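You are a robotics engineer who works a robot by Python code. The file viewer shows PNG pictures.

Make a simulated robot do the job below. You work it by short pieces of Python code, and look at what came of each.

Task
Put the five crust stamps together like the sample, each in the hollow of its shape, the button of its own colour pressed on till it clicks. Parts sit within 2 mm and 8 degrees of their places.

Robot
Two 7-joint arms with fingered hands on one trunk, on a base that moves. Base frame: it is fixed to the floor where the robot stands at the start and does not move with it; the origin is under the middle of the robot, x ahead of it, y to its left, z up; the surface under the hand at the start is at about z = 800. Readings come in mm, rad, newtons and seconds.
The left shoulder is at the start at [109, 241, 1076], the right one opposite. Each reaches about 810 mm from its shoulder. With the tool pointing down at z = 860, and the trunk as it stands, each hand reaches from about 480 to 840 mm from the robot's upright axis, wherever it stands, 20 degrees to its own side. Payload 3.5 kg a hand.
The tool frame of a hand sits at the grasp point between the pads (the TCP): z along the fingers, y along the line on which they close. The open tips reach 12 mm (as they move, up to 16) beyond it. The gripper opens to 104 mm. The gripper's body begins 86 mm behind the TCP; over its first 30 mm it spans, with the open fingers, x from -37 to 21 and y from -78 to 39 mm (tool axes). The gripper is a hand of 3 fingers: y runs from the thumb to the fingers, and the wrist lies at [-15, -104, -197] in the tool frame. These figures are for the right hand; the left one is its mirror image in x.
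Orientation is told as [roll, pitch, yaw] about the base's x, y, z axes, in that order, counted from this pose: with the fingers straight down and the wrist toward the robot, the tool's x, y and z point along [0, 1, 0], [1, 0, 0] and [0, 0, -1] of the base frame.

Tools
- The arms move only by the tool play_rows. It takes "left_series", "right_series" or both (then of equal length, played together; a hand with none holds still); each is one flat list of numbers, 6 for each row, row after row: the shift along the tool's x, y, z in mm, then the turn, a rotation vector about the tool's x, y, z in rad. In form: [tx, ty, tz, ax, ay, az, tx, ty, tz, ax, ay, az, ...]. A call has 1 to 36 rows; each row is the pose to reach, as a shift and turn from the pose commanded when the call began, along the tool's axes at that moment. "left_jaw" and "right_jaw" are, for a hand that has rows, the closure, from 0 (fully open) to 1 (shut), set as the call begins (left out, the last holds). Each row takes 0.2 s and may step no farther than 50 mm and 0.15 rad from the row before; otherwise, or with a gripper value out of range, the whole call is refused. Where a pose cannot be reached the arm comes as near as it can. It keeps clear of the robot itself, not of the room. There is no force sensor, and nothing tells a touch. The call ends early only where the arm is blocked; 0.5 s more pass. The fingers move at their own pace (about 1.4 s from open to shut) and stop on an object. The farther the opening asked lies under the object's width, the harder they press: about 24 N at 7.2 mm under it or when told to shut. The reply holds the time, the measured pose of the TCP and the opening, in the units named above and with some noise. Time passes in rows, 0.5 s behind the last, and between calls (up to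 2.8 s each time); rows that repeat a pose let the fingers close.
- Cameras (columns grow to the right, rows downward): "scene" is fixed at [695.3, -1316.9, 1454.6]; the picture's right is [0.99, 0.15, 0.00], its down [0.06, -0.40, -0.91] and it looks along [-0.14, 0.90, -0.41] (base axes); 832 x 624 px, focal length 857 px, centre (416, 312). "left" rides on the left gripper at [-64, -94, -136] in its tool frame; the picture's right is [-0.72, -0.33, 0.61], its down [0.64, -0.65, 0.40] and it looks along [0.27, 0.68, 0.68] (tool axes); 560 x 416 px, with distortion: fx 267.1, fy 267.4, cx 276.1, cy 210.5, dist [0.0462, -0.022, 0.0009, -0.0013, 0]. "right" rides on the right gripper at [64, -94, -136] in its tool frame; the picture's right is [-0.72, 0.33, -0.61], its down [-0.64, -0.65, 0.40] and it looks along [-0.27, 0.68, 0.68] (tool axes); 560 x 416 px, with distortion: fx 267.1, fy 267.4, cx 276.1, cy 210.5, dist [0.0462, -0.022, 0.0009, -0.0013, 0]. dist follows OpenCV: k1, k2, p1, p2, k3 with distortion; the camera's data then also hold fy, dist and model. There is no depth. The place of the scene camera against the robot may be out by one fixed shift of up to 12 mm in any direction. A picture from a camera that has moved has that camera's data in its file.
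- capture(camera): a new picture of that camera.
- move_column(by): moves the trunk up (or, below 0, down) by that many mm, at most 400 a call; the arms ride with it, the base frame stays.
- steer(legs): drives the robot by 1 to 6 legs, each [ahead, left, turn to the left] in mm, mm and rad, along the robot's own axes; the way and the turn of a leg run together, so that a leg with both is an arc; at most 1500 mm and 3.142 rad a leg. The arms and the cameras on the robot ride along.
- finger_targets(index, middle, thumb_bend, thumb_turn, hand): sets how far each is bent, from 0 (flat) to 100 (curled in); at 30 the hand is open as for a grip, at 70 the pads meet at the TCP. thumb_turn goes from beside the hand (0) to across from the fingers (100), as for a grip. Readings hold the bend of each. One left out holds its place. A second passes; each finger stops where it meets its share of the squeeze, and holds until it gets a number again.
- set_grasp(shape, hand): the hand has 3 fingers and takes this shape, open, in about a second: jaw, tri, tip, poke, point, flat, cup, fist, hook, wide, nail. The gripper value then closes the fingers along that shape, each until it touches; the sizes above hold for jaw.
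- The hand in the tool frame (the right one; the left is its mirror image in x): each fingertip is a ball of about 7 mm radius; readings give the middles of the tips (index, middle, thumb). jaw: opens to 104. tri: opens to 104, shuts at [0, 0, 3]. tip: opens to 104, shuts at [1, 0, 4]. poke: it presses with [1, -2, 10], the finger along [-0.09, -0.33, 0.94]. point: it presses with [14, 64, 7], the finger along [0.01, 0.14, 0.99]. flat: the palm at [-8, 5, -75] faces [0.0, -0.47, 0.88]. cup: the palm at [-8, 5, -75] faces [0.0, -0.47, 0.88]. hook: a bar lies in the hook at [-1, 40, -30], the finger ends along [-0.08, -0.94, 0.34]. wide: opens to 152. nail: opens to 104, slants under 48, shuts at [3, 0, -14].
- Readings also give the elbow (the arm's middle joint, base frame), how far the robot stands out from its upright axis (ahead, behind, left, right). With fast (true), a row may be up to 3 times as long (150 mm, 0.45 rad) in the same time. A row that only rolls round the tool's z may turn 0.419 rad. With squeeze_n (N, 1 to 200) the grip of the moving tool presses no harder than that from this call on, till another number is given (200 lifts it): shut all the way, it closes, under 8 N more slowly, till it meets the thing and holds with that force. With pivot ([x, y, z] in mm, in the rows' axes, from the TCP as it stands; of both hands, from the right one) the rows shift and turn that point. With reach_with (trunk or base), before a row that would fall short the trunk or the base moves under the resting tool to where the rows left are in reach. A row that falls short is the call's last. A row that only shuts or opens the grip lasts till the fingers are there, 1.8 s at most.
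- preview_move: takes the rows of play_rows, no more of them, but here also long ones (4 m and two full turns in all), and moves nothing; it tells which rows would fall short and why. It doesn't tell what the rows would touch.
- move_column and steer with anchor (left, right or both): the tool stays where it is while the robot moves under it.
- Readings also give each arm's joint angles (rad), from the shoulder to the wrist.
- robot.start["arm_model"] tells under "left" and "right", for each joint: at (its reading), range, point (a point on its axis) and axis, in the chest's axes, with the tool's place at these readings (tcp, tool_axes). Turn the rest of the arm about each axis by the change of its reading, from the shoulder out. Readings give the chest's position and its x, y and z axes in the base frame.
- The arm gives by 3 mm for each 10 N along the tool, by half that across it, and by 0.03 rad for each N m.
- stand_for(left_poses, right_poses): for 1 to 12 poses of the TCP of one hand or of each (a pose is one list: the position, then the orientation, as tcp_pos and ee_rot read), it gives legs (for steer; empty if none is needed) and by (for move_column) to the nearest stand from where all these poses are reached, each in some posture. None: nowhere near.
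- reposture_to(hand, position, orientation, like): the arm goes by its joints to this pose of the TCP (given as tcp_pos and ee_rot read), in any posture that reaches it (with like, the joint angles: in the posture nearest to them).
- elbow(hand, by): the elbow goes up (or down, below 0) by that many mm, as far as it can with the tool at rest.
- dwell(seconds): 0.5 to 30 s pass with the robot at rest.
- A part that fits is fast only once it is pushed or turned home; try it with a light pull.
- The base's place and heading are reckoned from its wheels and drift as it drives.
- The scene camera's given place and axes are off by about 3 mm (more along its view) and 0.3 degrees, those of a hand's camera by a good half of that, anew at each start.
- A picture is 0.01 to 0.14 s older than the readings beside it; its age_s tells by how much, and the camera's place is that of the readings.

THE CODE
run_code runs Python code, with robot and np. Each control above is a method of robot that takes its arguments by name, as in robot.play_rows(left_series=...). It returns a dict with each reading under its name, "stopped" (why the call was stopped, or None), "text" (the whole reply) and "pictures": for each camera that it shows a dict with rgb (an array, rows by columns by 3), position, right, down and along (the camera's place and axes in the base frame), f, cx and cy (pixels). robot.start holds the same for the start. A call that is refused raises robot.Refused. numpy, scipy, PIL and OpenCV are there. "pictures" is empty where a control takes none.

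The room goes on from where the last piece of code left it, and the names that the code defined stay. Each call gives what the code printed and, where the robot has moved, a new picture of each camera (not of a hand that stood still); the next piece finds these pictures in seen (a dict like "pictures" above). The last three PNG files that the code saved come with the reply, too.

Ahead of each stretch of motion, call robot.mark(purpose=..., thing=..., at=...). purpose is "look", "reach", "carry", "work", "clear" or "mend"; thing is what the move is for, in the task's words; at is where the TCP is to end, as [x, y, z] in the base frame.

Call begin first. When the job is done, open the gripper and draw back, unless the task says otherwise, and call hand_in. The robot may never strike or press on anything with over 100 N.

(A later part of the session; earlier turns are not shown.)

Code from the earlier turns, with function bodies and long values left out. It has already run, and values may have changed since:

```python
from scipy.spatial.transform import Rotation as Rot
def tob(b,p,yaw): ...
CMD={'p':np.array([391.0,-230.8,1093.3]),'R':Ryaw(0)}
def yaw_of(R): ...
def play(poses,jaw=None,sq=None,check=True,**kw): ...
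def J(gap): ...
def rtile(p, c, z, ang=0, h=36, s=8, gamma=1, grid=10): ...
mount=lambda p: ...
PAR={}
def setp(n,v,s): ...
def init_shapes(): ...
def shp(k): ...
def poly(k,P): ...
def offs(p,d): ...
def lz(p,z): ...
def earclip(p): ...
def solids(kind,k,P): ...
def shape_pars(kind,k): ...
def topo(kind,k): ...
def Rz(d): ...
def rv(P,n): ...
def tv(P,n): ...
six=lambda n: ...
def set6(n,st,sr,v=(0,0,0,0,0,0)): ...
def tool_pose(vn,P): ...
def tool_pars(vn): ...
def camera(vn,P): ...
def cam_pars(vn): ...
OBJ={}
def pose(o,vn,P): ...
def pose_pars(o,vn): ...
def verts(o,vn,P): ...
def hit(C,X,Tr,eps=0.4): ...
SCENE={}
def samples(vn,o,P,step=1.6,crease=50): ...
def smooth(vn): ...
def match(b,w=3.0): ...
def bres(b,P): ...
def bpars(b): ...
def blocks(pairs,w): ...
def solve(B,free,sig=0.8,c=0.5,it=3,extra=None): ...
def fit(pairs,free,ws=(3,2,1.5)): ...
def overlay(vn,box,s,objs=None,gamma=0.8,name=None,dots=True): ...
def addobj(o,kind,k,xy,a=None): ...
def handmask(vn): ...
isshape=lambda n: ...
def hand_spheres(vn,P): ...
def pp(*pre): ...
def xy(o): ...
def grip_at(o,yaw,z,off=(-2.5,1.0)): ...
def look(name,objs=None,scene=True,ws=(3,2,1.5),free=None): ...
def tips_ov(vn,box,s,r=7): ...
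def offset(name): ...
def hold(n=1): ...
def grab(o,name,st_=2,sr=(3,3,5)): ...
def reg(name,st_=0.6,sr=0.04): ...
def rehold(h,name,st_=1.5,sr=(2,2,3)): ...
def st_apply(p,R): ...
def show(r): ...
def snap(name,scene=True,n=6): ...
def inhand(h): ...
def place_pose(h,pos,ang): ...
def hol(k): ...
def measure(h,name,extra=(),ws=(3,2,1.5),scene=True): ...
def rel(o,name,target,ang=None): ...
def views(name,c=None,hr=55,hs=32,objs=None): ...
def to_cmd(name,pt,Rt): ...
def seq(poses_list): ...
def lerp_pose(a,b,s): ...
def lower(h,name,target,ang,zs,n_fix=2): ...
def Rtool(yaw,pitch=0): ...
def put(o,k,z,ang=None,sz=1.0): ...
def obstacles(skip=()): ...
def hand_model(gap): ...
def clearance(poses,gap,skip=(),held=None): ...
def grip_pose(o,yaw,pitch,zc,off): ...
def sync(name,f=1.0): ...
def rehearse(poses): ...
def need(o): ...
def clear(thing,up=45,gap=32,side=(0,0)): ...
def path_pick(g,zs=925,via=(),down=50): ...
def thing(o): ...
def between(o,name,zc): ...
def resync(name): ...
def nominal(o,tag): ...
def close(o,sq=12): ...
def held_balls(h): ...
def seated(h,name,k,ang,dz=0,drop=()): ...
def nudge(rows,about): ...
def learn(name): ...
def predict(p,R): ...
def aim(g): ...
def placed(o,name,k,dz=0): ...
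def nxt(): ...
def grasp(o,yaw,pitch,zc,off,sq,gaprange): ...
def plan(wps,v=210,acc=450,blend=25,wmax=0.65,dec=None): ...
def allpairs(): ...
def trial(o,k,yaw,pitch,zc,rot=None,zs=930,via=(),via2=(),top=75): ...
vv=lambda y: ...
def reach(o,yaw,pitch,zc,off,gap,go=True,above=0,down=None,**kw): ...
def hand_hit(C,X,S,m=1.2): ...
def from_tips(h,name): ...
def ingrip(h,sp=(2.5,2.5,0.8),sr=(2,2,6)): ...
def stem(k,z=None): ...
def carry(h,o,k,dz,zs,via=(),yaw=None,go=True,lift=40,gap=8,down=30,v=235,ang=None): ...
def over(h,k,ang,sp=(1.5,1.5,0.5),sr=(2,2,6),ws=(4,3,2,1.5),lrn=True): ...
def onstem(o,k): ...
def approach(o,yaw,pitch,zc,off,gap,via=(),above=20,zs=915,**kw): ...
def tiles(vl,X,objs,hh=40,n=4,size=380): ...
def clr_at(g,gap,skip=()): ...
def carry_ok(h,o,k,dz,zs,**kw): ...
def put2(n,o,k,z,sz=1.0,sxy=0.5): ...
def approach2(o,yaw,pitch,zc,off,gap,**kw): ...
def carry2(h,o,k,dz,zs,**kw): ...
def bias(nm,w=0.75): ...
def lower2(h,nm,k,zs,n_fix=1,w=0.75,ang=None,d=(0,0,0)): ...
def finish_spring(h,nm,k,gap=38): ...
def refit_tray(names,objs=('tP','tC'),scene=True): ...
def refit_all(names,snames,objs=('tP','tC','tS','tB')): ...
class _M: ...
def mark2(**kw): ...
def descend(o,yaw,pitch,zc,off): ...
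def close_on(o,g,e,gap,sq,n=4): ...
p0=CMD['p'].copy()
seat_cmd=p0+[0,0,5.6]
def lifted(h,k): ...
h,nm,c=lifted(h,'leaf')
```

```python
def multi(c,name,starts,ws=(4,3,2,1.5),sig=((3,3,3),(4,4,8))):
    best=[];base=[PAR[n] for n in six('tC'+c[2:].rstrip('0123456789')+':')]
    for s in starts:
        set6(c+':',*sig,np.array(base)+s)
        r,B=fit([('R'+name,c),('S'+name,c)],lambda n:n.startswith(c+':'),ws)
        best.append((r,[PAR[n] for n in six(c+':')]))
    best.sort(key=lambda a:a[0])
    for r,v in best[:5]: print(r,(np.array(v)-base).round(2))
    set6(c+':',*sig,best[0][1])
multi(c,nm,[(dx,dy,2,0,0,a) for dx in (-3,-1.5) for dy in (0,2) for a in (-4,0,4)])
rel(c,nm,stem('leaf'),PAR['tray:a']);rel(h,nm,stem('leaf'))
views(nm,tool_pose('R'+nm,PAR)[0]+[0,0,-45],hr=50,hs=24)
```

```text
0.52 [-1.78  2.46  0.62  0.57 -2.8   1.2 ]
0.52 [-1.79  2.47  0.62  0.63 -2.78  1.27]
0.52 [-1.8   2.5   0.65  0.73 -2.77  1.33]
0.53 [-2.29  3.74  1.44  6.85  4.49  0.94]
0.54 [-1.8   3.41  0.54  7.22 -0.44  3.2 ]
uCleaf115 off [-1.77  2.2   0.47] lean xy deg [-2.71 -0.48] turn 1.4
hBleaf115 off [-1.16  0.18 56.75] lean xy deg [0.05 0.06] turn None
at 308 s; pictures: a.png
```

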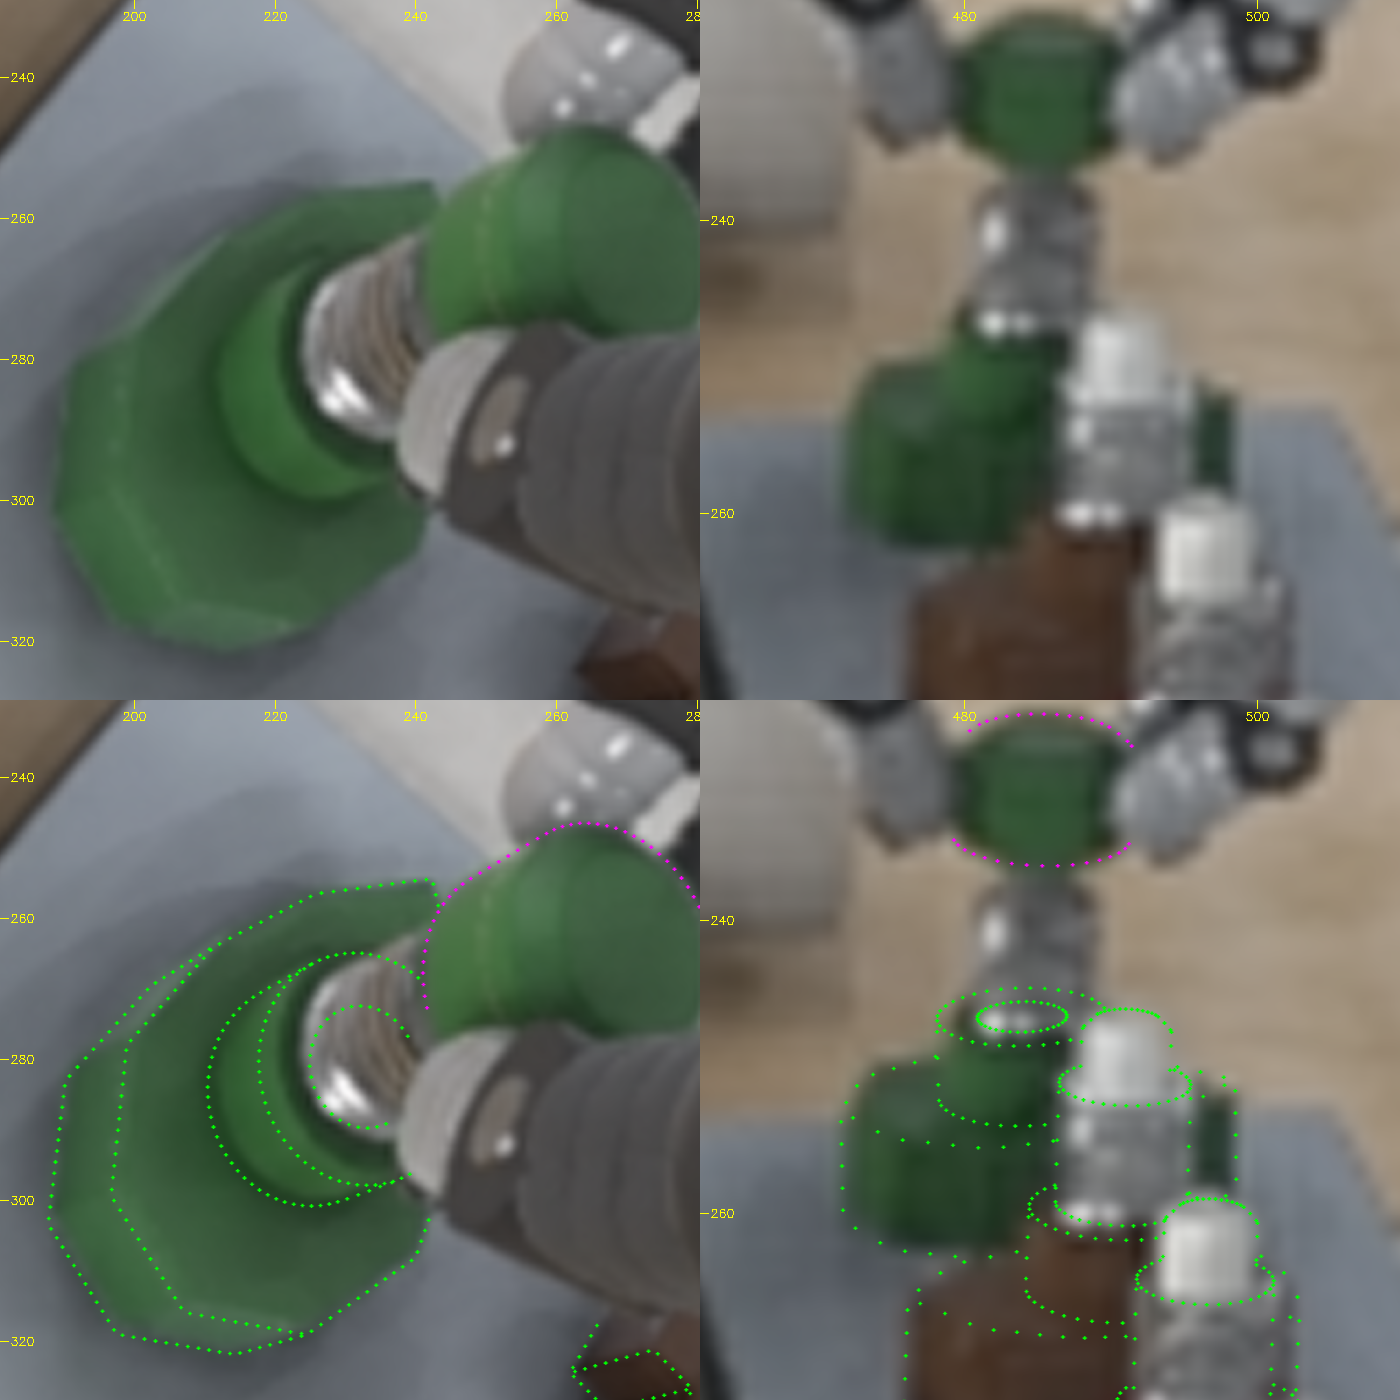

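```python
def edge_score(vn,o):
    b=blocks([(vn,o)],1.0)
    return b
b=edge_score('R'+nm,c);print(type(b),len(b),b[0].keys() if isinstance(b[0],dict) else type(b[0]))
for k_,v_ in b[0].items(): print(k_,getattr(v_,'shape',v_))
```

```text
<class 'list'> 1 dict_keys(['vn', 'o', 'I', 't', 'w0', 'u0', 'n', 'u', 'd', 'w'])
vn R115
o uCleaf115
I (268, 2)
t (268, 1)
w0 (268,)
u0 (268, 2)
n (268, 2)
u (268, 2)
d (268,)
w (268,)
at 308 s; pictures: none, as the robot has not moved
```

```python
def multi(c,name,starts,ws=(3,2,1.5),sig=((3,3,3),(4,4,8)),k='leaf'):
    best=[];base=[PAR[n] for n in six('tC'+k+':')]
    for s in starts:
        set6(c+':',*sig,np.array(base)+s)
        r,B=fit([('R'+name,c),('S'+name,c)],lambda n:n.startswith(c+':'),ws)
        B=blocks([('R'+name,c),('S'+name,c)],1.5)
        sc=[float((b['w']*np.exp(-b['d']**2/0.5)).sum()/len(b['w'])) for b in B]
        best.append((-(sc[0]+0.5*sc[1]),r,sc,[PAR[n] for n in six(c+':')]))
    best.sort(key=lambda a:a[0])
    for s,r,sc,v in best[:6]: print(round(s,3),r,np.round(sc,2),(np.array(v)-base).round(2))
    set6(c+':',*sig,best[0][3])
multi(c,nm,[(dx,dy,dz,np.degrees((dy-0.2)/57),np.degrees((-1.2-dx)/57),a) for dx in (-4,-2.5) for dy in (1.5,3.5) for dz in (1,2.5) for a in (-2,3)])
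rel(c,nm,stem('leaf'),PAR['tray:a']);rel(h,nm,stem('leaf'))
views(nm,tool_pose('R'+nm,PAR)[0]+[0,0,-45],hr=50,hs=24)
```

```text
-0.403 0.26 [0.25 0.3 ] [-1.87  2.97  0.76  2.34  1.18  0.48]
-0.403 0.26 [0.25 0.31] [-1.84  2.9   0.69  2.18  1.21  0.46]
-0.402 0.28 [0.25 0.3 ] [-1.91  2.98  0.83  2.34  1.17  0.44]
-0.402 0.26 [0.25 0.3 ] [-1.86  2.96  0.76  2.31  1.16  0.42]
-0.402 0.27 [0.25 0.3 ] [-1.92  2.98  0.85  2.33  1.16  0.45]
-0.402 0.26 [0.25 0.3 ] [-1.85  2.89  0.74  2.08  1.19  0.35]
uCleaf115 off [-1.87  2.7   0.61] lean xy deg [ 1.27 -2.24] turn 0.69
hBleaf115 off [-1.16  0.18 56.75] lean xy deg [0.05 0.06] turn None
at 308 s; pictures: a.png
```

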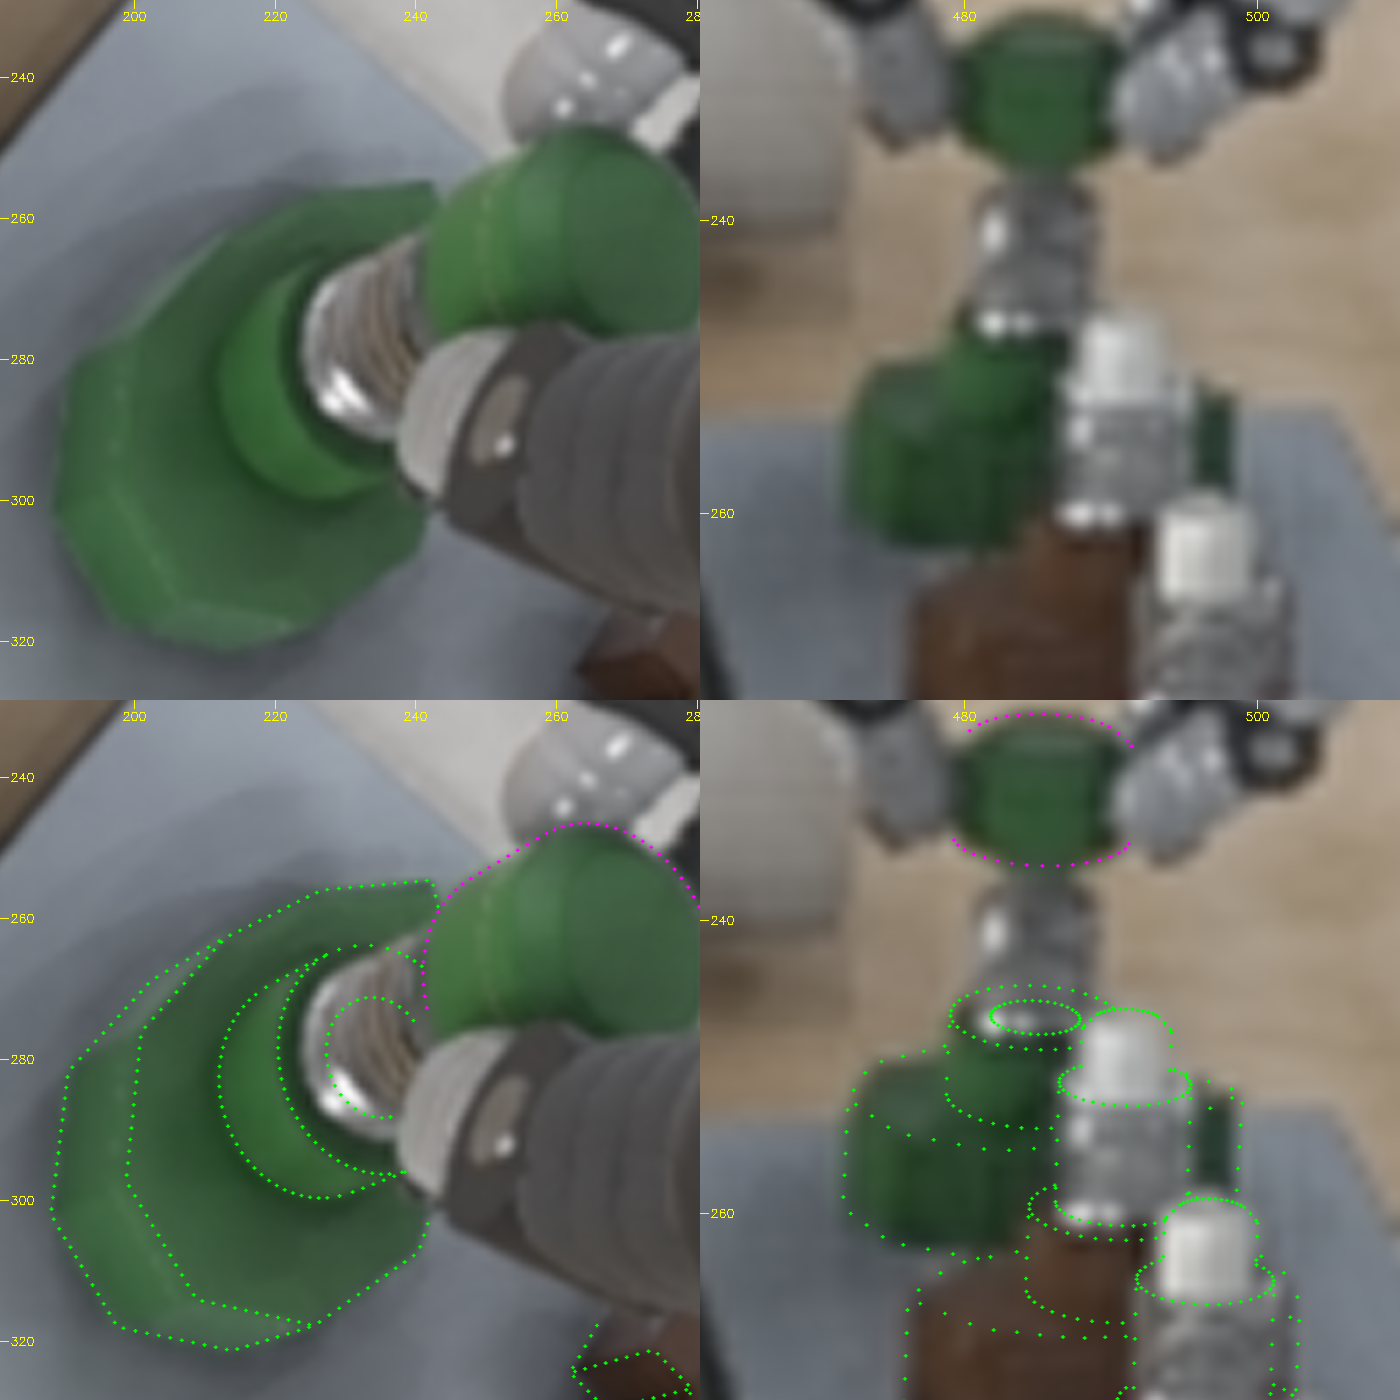

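```python
def upright(h,nm,k,lean,zs,n_fix=2,w=0.4,tgt=None):
    pb=pose(h,'R'+nm,PAR)[0];a=np.r_[np.tan(np.radians(lean)),1];a/=np.linalg.norm(a);Rc=Rot.from_rotvec(np.cross(a,[0,0,1.]))
    t,Rt=tool_pose('R'+nm,PAR);tgt=(stem(k)+hol(k))/2 if tgt is None else tgt;b=bias(nm,w);out=[]
    for i,z in enumerate(zs):
        s=min(1,(i+1)/n_fix);Rs=Rot.from_rotvec(Rc.as_rotvec()*s).as_matrix();q=pb+(tgt-pb)*s;q[2]=PAR['ztray']+z
        p,R=to_cmd(nm,q+Rs@(t-pb),Rs@Rt);out.append((p+b*s,R))
    return out
robot.mark(purpose='work',thing='leaf stamp',at=(CMD['p']-[0,0,10]).round(1).tolist())
r=play(upright(h,nm,'leaf',(0.9,-2.5),[56.5,55.5,54,52.7]))
def lifted(h,k,starts=((0,0,0,0,0,0),)):
    name=nxt();snap(name);reg(name)
    mine=[t+k for t in ('tP','tC','tS')];c='uC'+k+name
    OBJ[c]=OBJ['tC'+k];set6(c+':',(1,1,4),(1.5,1.5,3),[PAR[n] for n in six('tC'+k+':')])
    for cam_ in 'RS': SCENE[cam_+name]=[o for o in SCENE[cam_+name] if o not in mine]
    fit([('R'+name,o) for o in SCENE['R'+name]],lambda n:n.startswith('v'+name+':'),(3,2))
    h=rehold(h,name,(1,1,2),(3,3,0))
    for cam_ in 'RS': SCENE[cam_+name].append(c)
    fit([('R'+name,h),('S'+name,h)],lambda n:n.startswith(h+':'),(4,3,2,1.5))
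    multi(c,name,[(dx,dy,0.3,np.degrees(dy/57),np.degrees(-dx/57),0) for dx in (-2,0,2) for dy in (-2,0,2)],k=k)
    rel(h,name,stem(k));rel(c,name,stem(k),PAR['tray:a']);print('offset',offset(name)[0].round(1))
    views(name,tool_pose('R'+name,PAR)[0]+[0,0,-40],hr=50,hs=24);return h,name,c
h,nm,c=lifted(h,'leaf')
```

```text
t 309.7 stopped None tcp [595.  374.6 880.2] err [-1.6 -0.7 -0.5] rot err [-0.08 -0.02 -0.01] gap 18.3 tips [[5.5, 12.5, 4.4], [-11.0, 15.3, 2.6], [0.2, -19.2, 3.5]] q [1.857, 0.148, -1.66, 1.299, 0.956, -1.365, 1.368]
-0.457 0.34 [0.29 0.32] [-1.77  3.07  1.28  2.37  3.67  0.01]
-0.456 0.35 [0.3  0.32] [-1.8   3.16  1.3   2.64  3.74  0.01]
-0.456 0.34 [0.29 0.32] [-1.81  3.14  1.3   2.6   3.77 -0.05]
-0.453 0.36 [0.29 0.33] [-1.76  3.05  1.33  2.35  3.62  0.08]
-0.335 0.59 [0.19 0.3 ] [-1.77  2.89  0.99  1.75 -0.27  1.31]
-0.333 0.55 [0.18 0.3 ] [-1.69  2.74  0.85  1.56 -0.29  1.43]
hBleaf116 off [ 1.4  -0.44 51.9 ] lean xy deg [-0.72  0.64] turn None
uCleaf116 off [-1.77  2.8   1.13] lean xy deg [ 3.76 -2.27] turn 0.28
offset [-1.8  0.8  0.2]
at 310 s; pictures: scene, right, a.png
```

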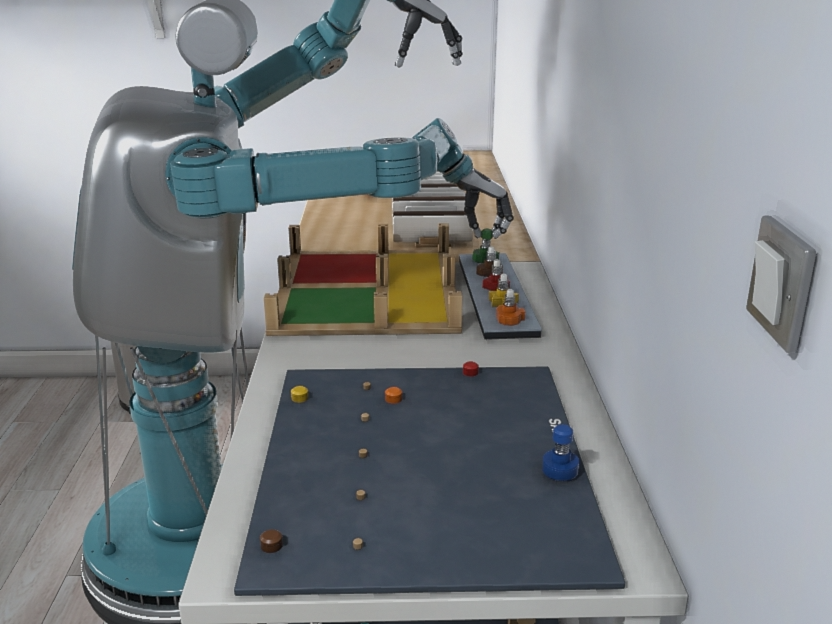

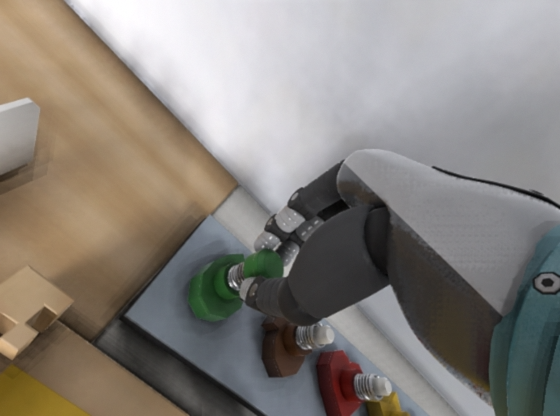

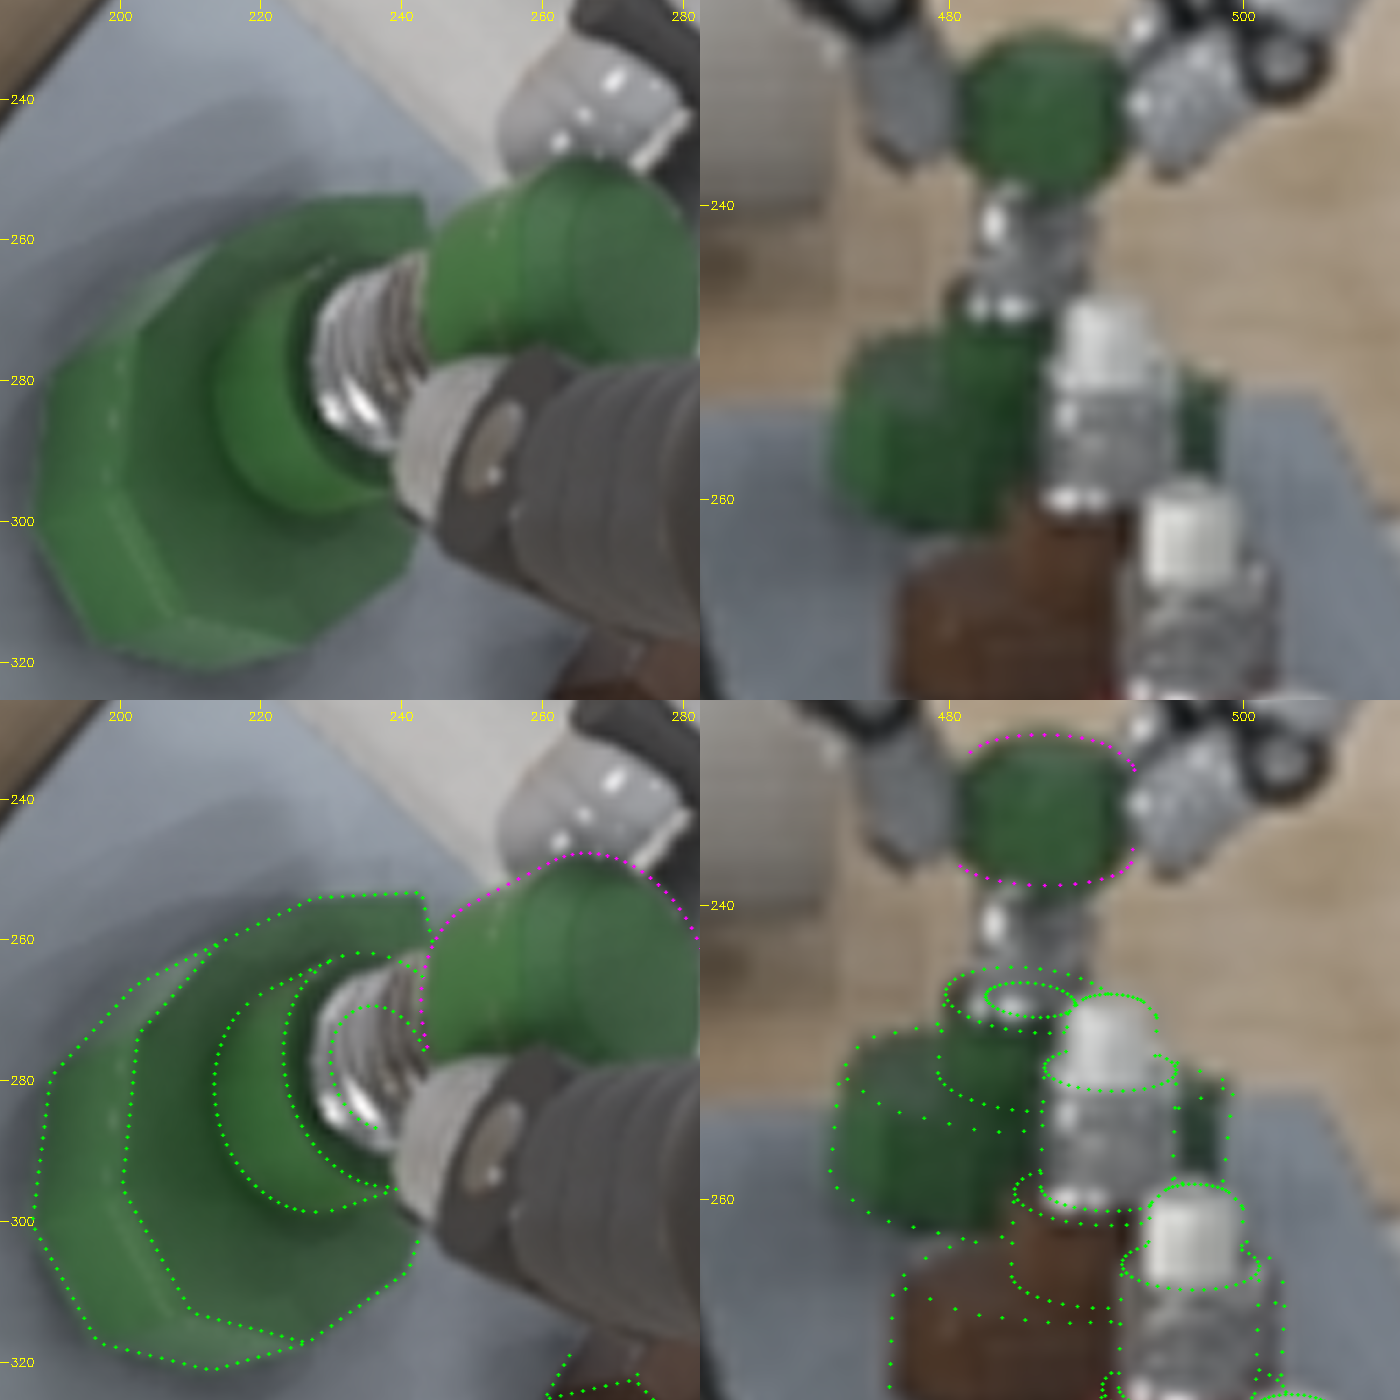

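```python
robot.mark(purpose='mend',thing='leaf stamp',at=(CMD['p']+[0,0,9]).round(1).tolist())
p0=CMD['p'].copy()
r=play([(p0+d,CMD['R']) for d in ([-0.5,0,2],[-0.7,0,5],[-0.7,0,7.5],[-0.7,0,9])])
def lifted(h,k,z=0.3,c0=(0,0),span=2):
    name=nxt();snap(name);reg(name)
    mine=[t+k for t in ('tP','tC','tS')];c='uC'+k+name
    OBJ[c]=OBJ['tC'+k];set6(c+':',(1,1,4),(1.5,1.5,3),[PAR[n] for n in six('tC'+k+':')])
    for cam_ in 'RS': SCENE[cam_+name]=[o for o in SCENE[cam_+name] if o not in mine]
    fit([('R'+name,o) for o in SCENE['R'+name]],lambda n:n.startswith('v'+name+':'),(3,2))
    h=rehold(h,name,(1,1,2),(3,3,0))
    for cam_ in 'RS': SCENE[cam_+name].append(c)
    fit([('R'+name,h),('S'+name,h)],lambda n:n.startswith(h+':'),(4,3,2,1.5))
    pb=pose(h,'R'+name,PAR)[0]-stem(k)
    multi(c,name,[(dx+c0[0],dy+c0[1],z,np.degrees((dy+c0[1]-pb[1])/57),np.degrees((pb[0]-dx-c0[0])/57),0) for dx in (-span,0,span) for dy in (-span,0,span)],k=k)
    rel(h,name,stem(k));pc=rel(c,name,stem(k),PAR['tray:a']);print('axis lean',np.degrees((pb-pc)[:2]/(pb-pc)[2]).round(2),'offset',offset(name)[0].round(1))
    views(name,tool_pose('R'+name,PAR)[0]+[0,0,-40],hr=50,hs=24);return h,name,c
h,nm,c=lifted(h,'leaf',z=3.5,c0=(-1,1))
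```

```text
t 310.8 stopped None tcp [594.  376.6 890.8] err [-1.9  1.3  1.1] rot err [ 0.01  0.07 -0.  ] gap 16.9 tips [[6.5, 14.0, 3.7], [-11.0, 15.3, 2.6], [0.2, -19.2, 3.5]] q [1.871, 0.147, -1.648, 1.302, 0.967, -1.381, 1.361]
-0.471 0.31 [0.29 0.37] [-0.25  3.87  5.01  1.83  0.29 -0.07]
-0.47 0.31 [0.29 0.37] [-0.22  3.86  4.99  1.8   0.21 -0.05]
-0.468 0.33 [0.28 0.37] [-0.22  3.77  5.01  1.46  0.18 -0.06]
-0.357 0.51 [0.18 0.36] [-0.37  3.26  3.99 -0.68 -1.25  1.9 ]
-0.312 0.57 [0.15 0.32] [-0.08  3.21  3.81  0.95 -2.68 -0.69]
-0.284 0.47 [0.11 0.36] [-0.48  0.55  5.47  1.77  0.27  4.54]
hBleaf117 off [ 0.28  0.8  61.57] lean xy deg [-0.49 -0.23] turn None
uCleaf117 off [-0.25  3.6   4.86] lean xy deg [ 0.38 -1.73] turn 0.12
axis lean [ 0.54 -2.83] offset [-2.4  1.5  1.3]
at 311 s; pictures: scene, right, a.png
```

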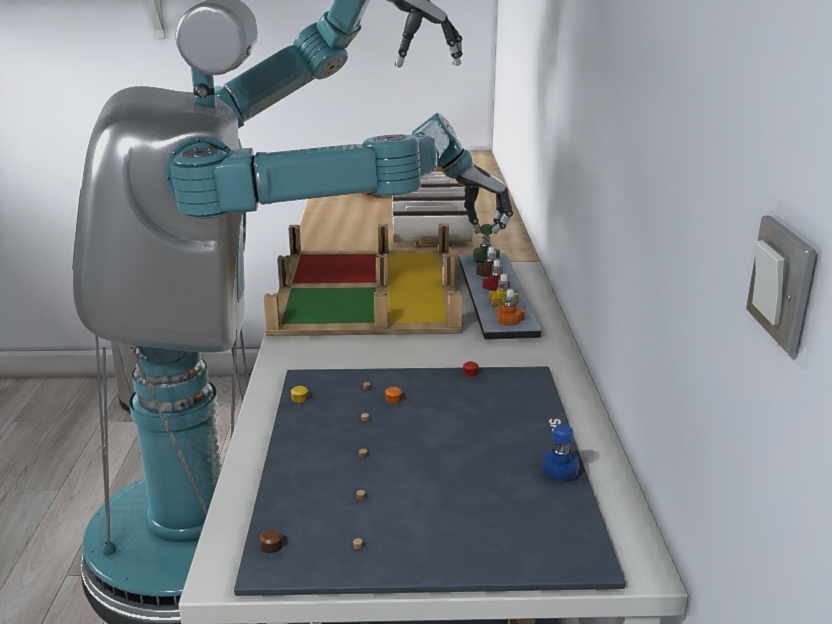

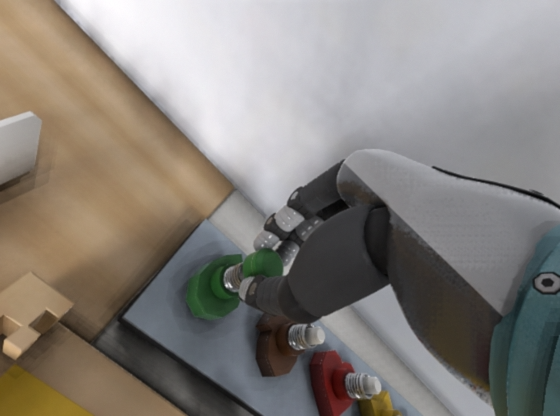

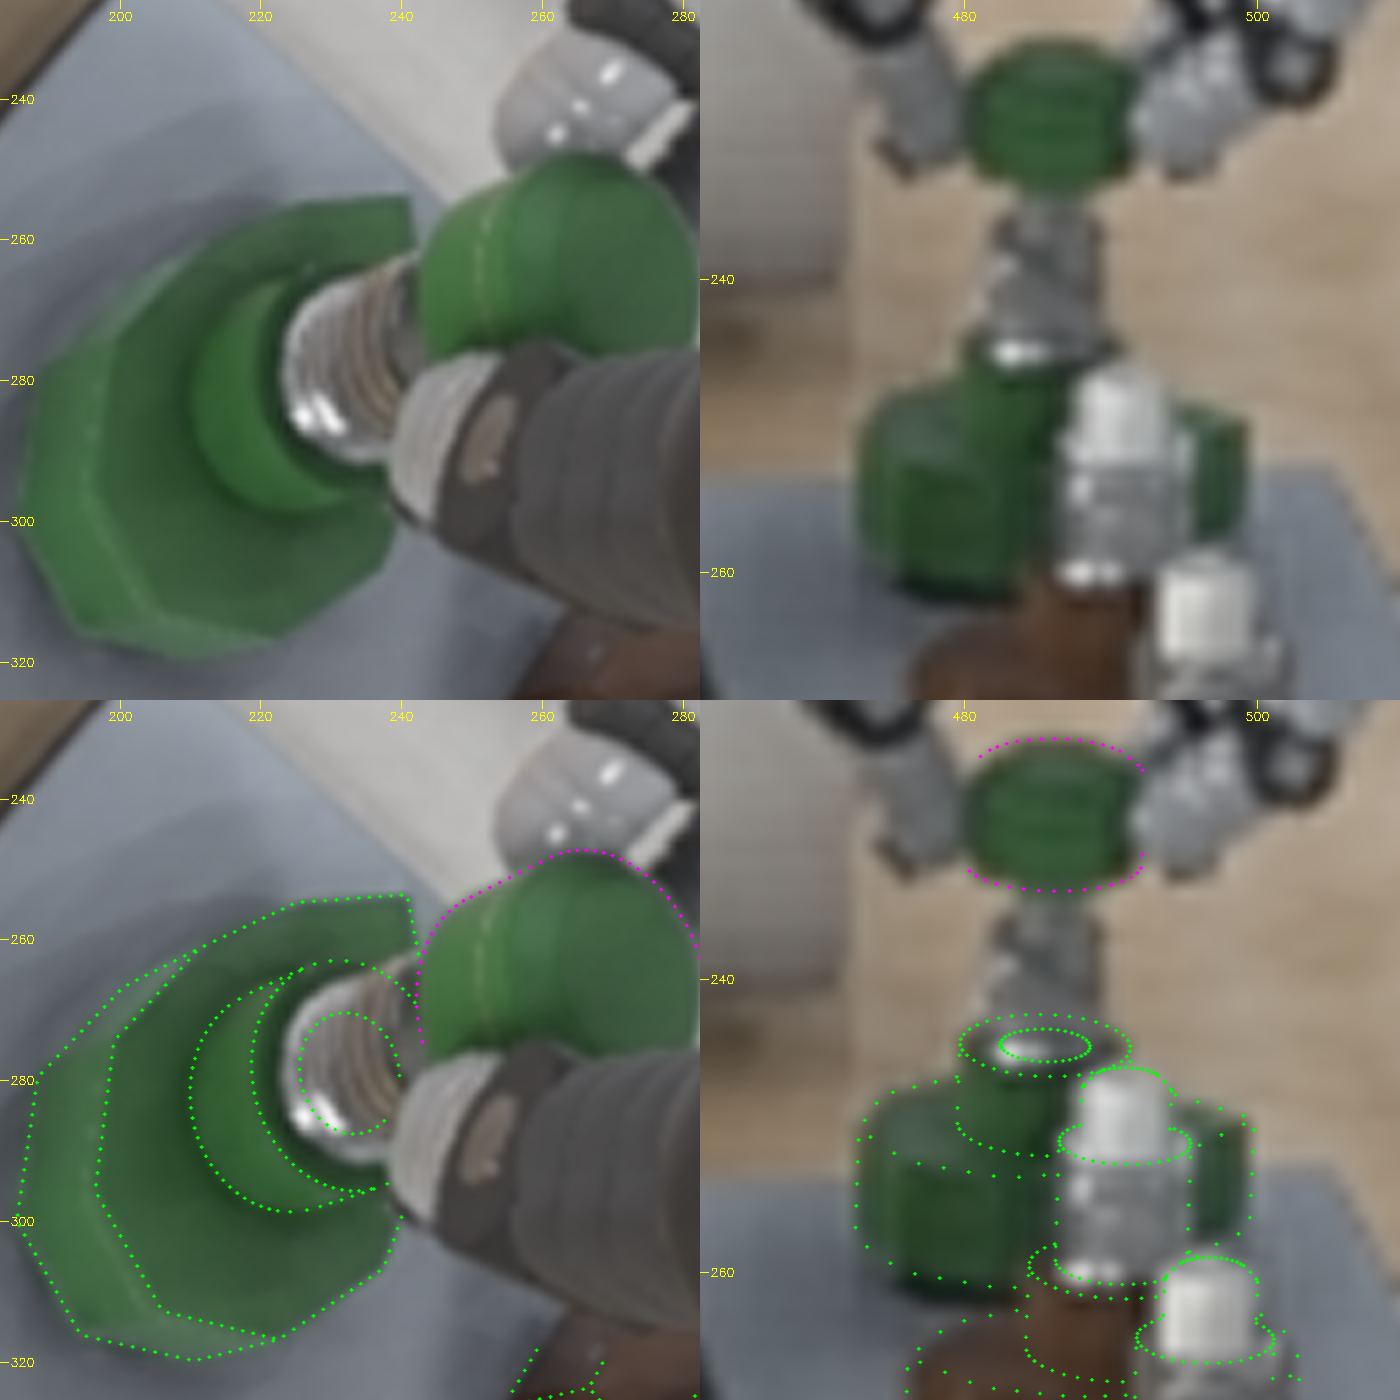

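```python
r=play(upright(h,nm,'leaf',(0.54,-2.83),[61.5,61,59.5,58],n_fix=2,w=0.4,tgt=(stem('leaf')+hol('leaf'))/2+[0,-0.4,0]))
h,nm,c=lifted(h,'leaf',z=1.3,c0=(0,0))
```

```text
t 311.9 stopped None tcp [592.5 376.  885.9] err [-3.1  0.7  0. ] rot err [0.33 0.23 0.01] gap 16.9 tips [[6.5, 14.0, 3.7], [-11.0, 15.3, 2.6], [0.2, -19.2, 3.5]] q [1.871, 0.113, -1.66, 1.262, 0.969, -1.403, 1.335]
-0.456 0.35 [0.28 0.35] [-0.49  1.71  0.84 -0.37 -0.16 -0.2 ]
-0.455 0.32 [0.28 0.35] [-0.55  1.73  0.85 -0.28 -0.   -0.19]
-0.449 0.36 [0.27 0.35] [-0.53  1.63  0.84 -0.72 -0.11 -0.2 ]
-0.368 0.52 [0.23 0.27] [-0.98  2.97  1.62  6.21  3.27  0.56]
-0.365 0.57 [0.23 0.27] [-0.83  2.91  1.45  6.24  3.11  0.67]
-0.362 0.55 [0.23 0.27] [-0.89  2.9   1.53  5.81  3.42  0.26]
hBleaf118 off [-0.37  1.01 57.38] lean xy deg [-0.88  1.49] turn None
uCleaf118 off [-0.49  1.44  0.69] lean xy deg [-0.06  0.47] turn -0.01
axis lean [ 0.12 -0.44] offset [-2.7  2.1  0.6]
at 312 s; pictures: scene, right, a.png
```

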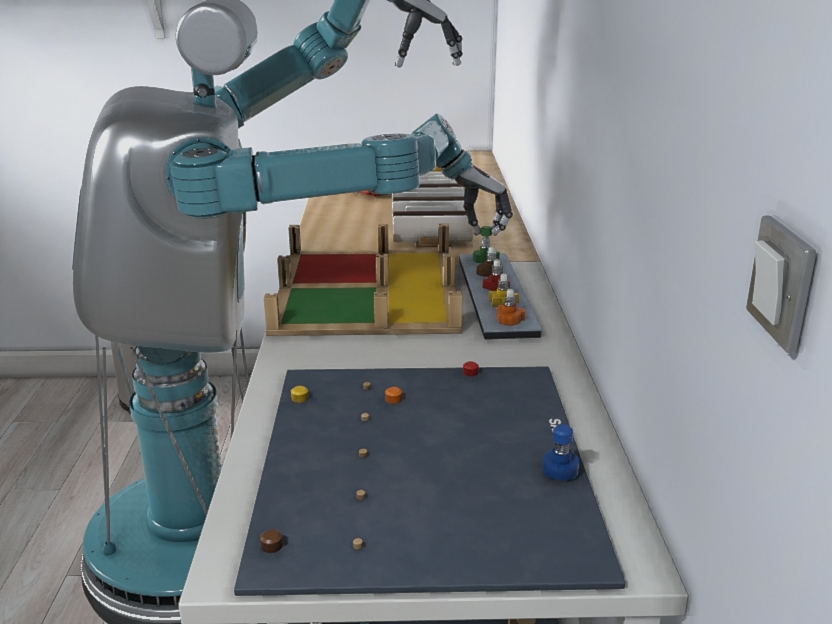

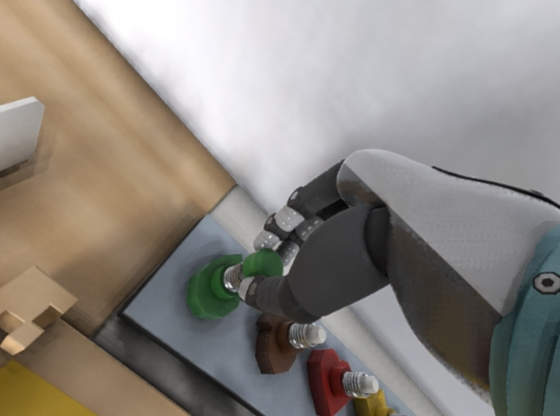

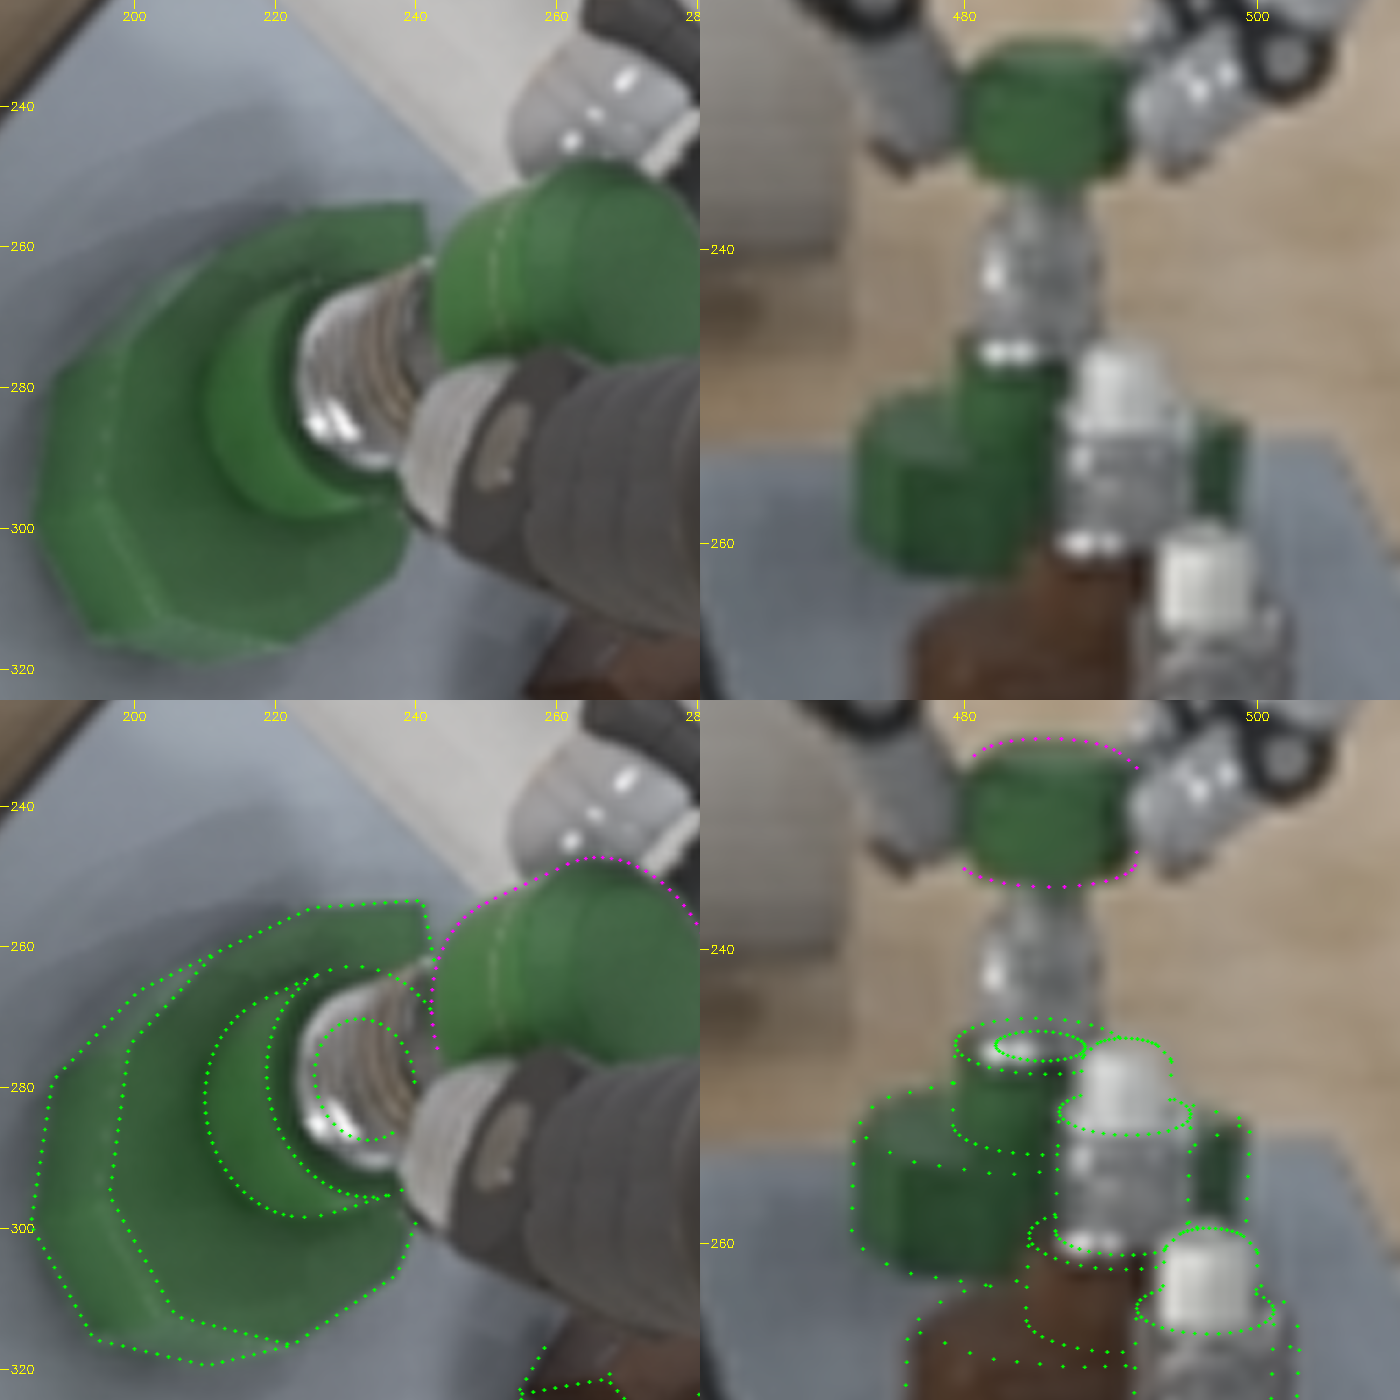

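```python
r=play(upright(h,nm,'leaf',(0.12,-0.44),[57.6,57,55,52.5,50,48,46.3],n_fix=1,w=0.3))
h,nm,c=lifted(h,'leaf',z=0,c0=(0,0),span=1.2)
```

```text
t 313.8 stopped None tcp [592.2 375.  875.2] err [-3.7 -0.1  0.7] rot err [ 0.3   0.34 -0.06] gap 17.0 tips [[6.5, 14.0, 3.7], [-11.0, 15.3, 2.6], [0.2, -19.2, 3.5]] q [1.854, 0.11, -1.669, 1.262, 0.953, -1.4, 1.344]
-0.432 0.31 [0.26 0.34] [-0.33  1.06  0.12  0.11  0.24 -0.21]
-0.431 0.31 [0.26 0.33] [-0.37  1.08  0.14  0.13  0.28 -0.22]
-0.431 0.32 [0.26 0.34] [-0.28  1.04  0.1   0.08  0.15 -0.21]
-0.43 0.33 [0.26 0.34] [-0.36  1.01  0.15 -0.08  0.27 -0.25]
-0.429 0.34 [0.26 0.34] [-0.32  1.    0.14 -0.09  0.19 -0.24]
-0.429 0.34 [0.26 0.34] [-0.27  0.98  0.09 -0.11  0.14 -0.21]
hBleaf119 off [-0.83  0.23 47.06] lean xy deg [-0.99  2.52] turn None
uCleaf119 off [-0.32  0.79 -0.03] lean xy deg [ 0.33 -0.01] turn -0.02
axis lean [-0.62 -0.68] offset [-3.6  1.4  1.8]
at 314 s; pictures: scene, right, a.png
```

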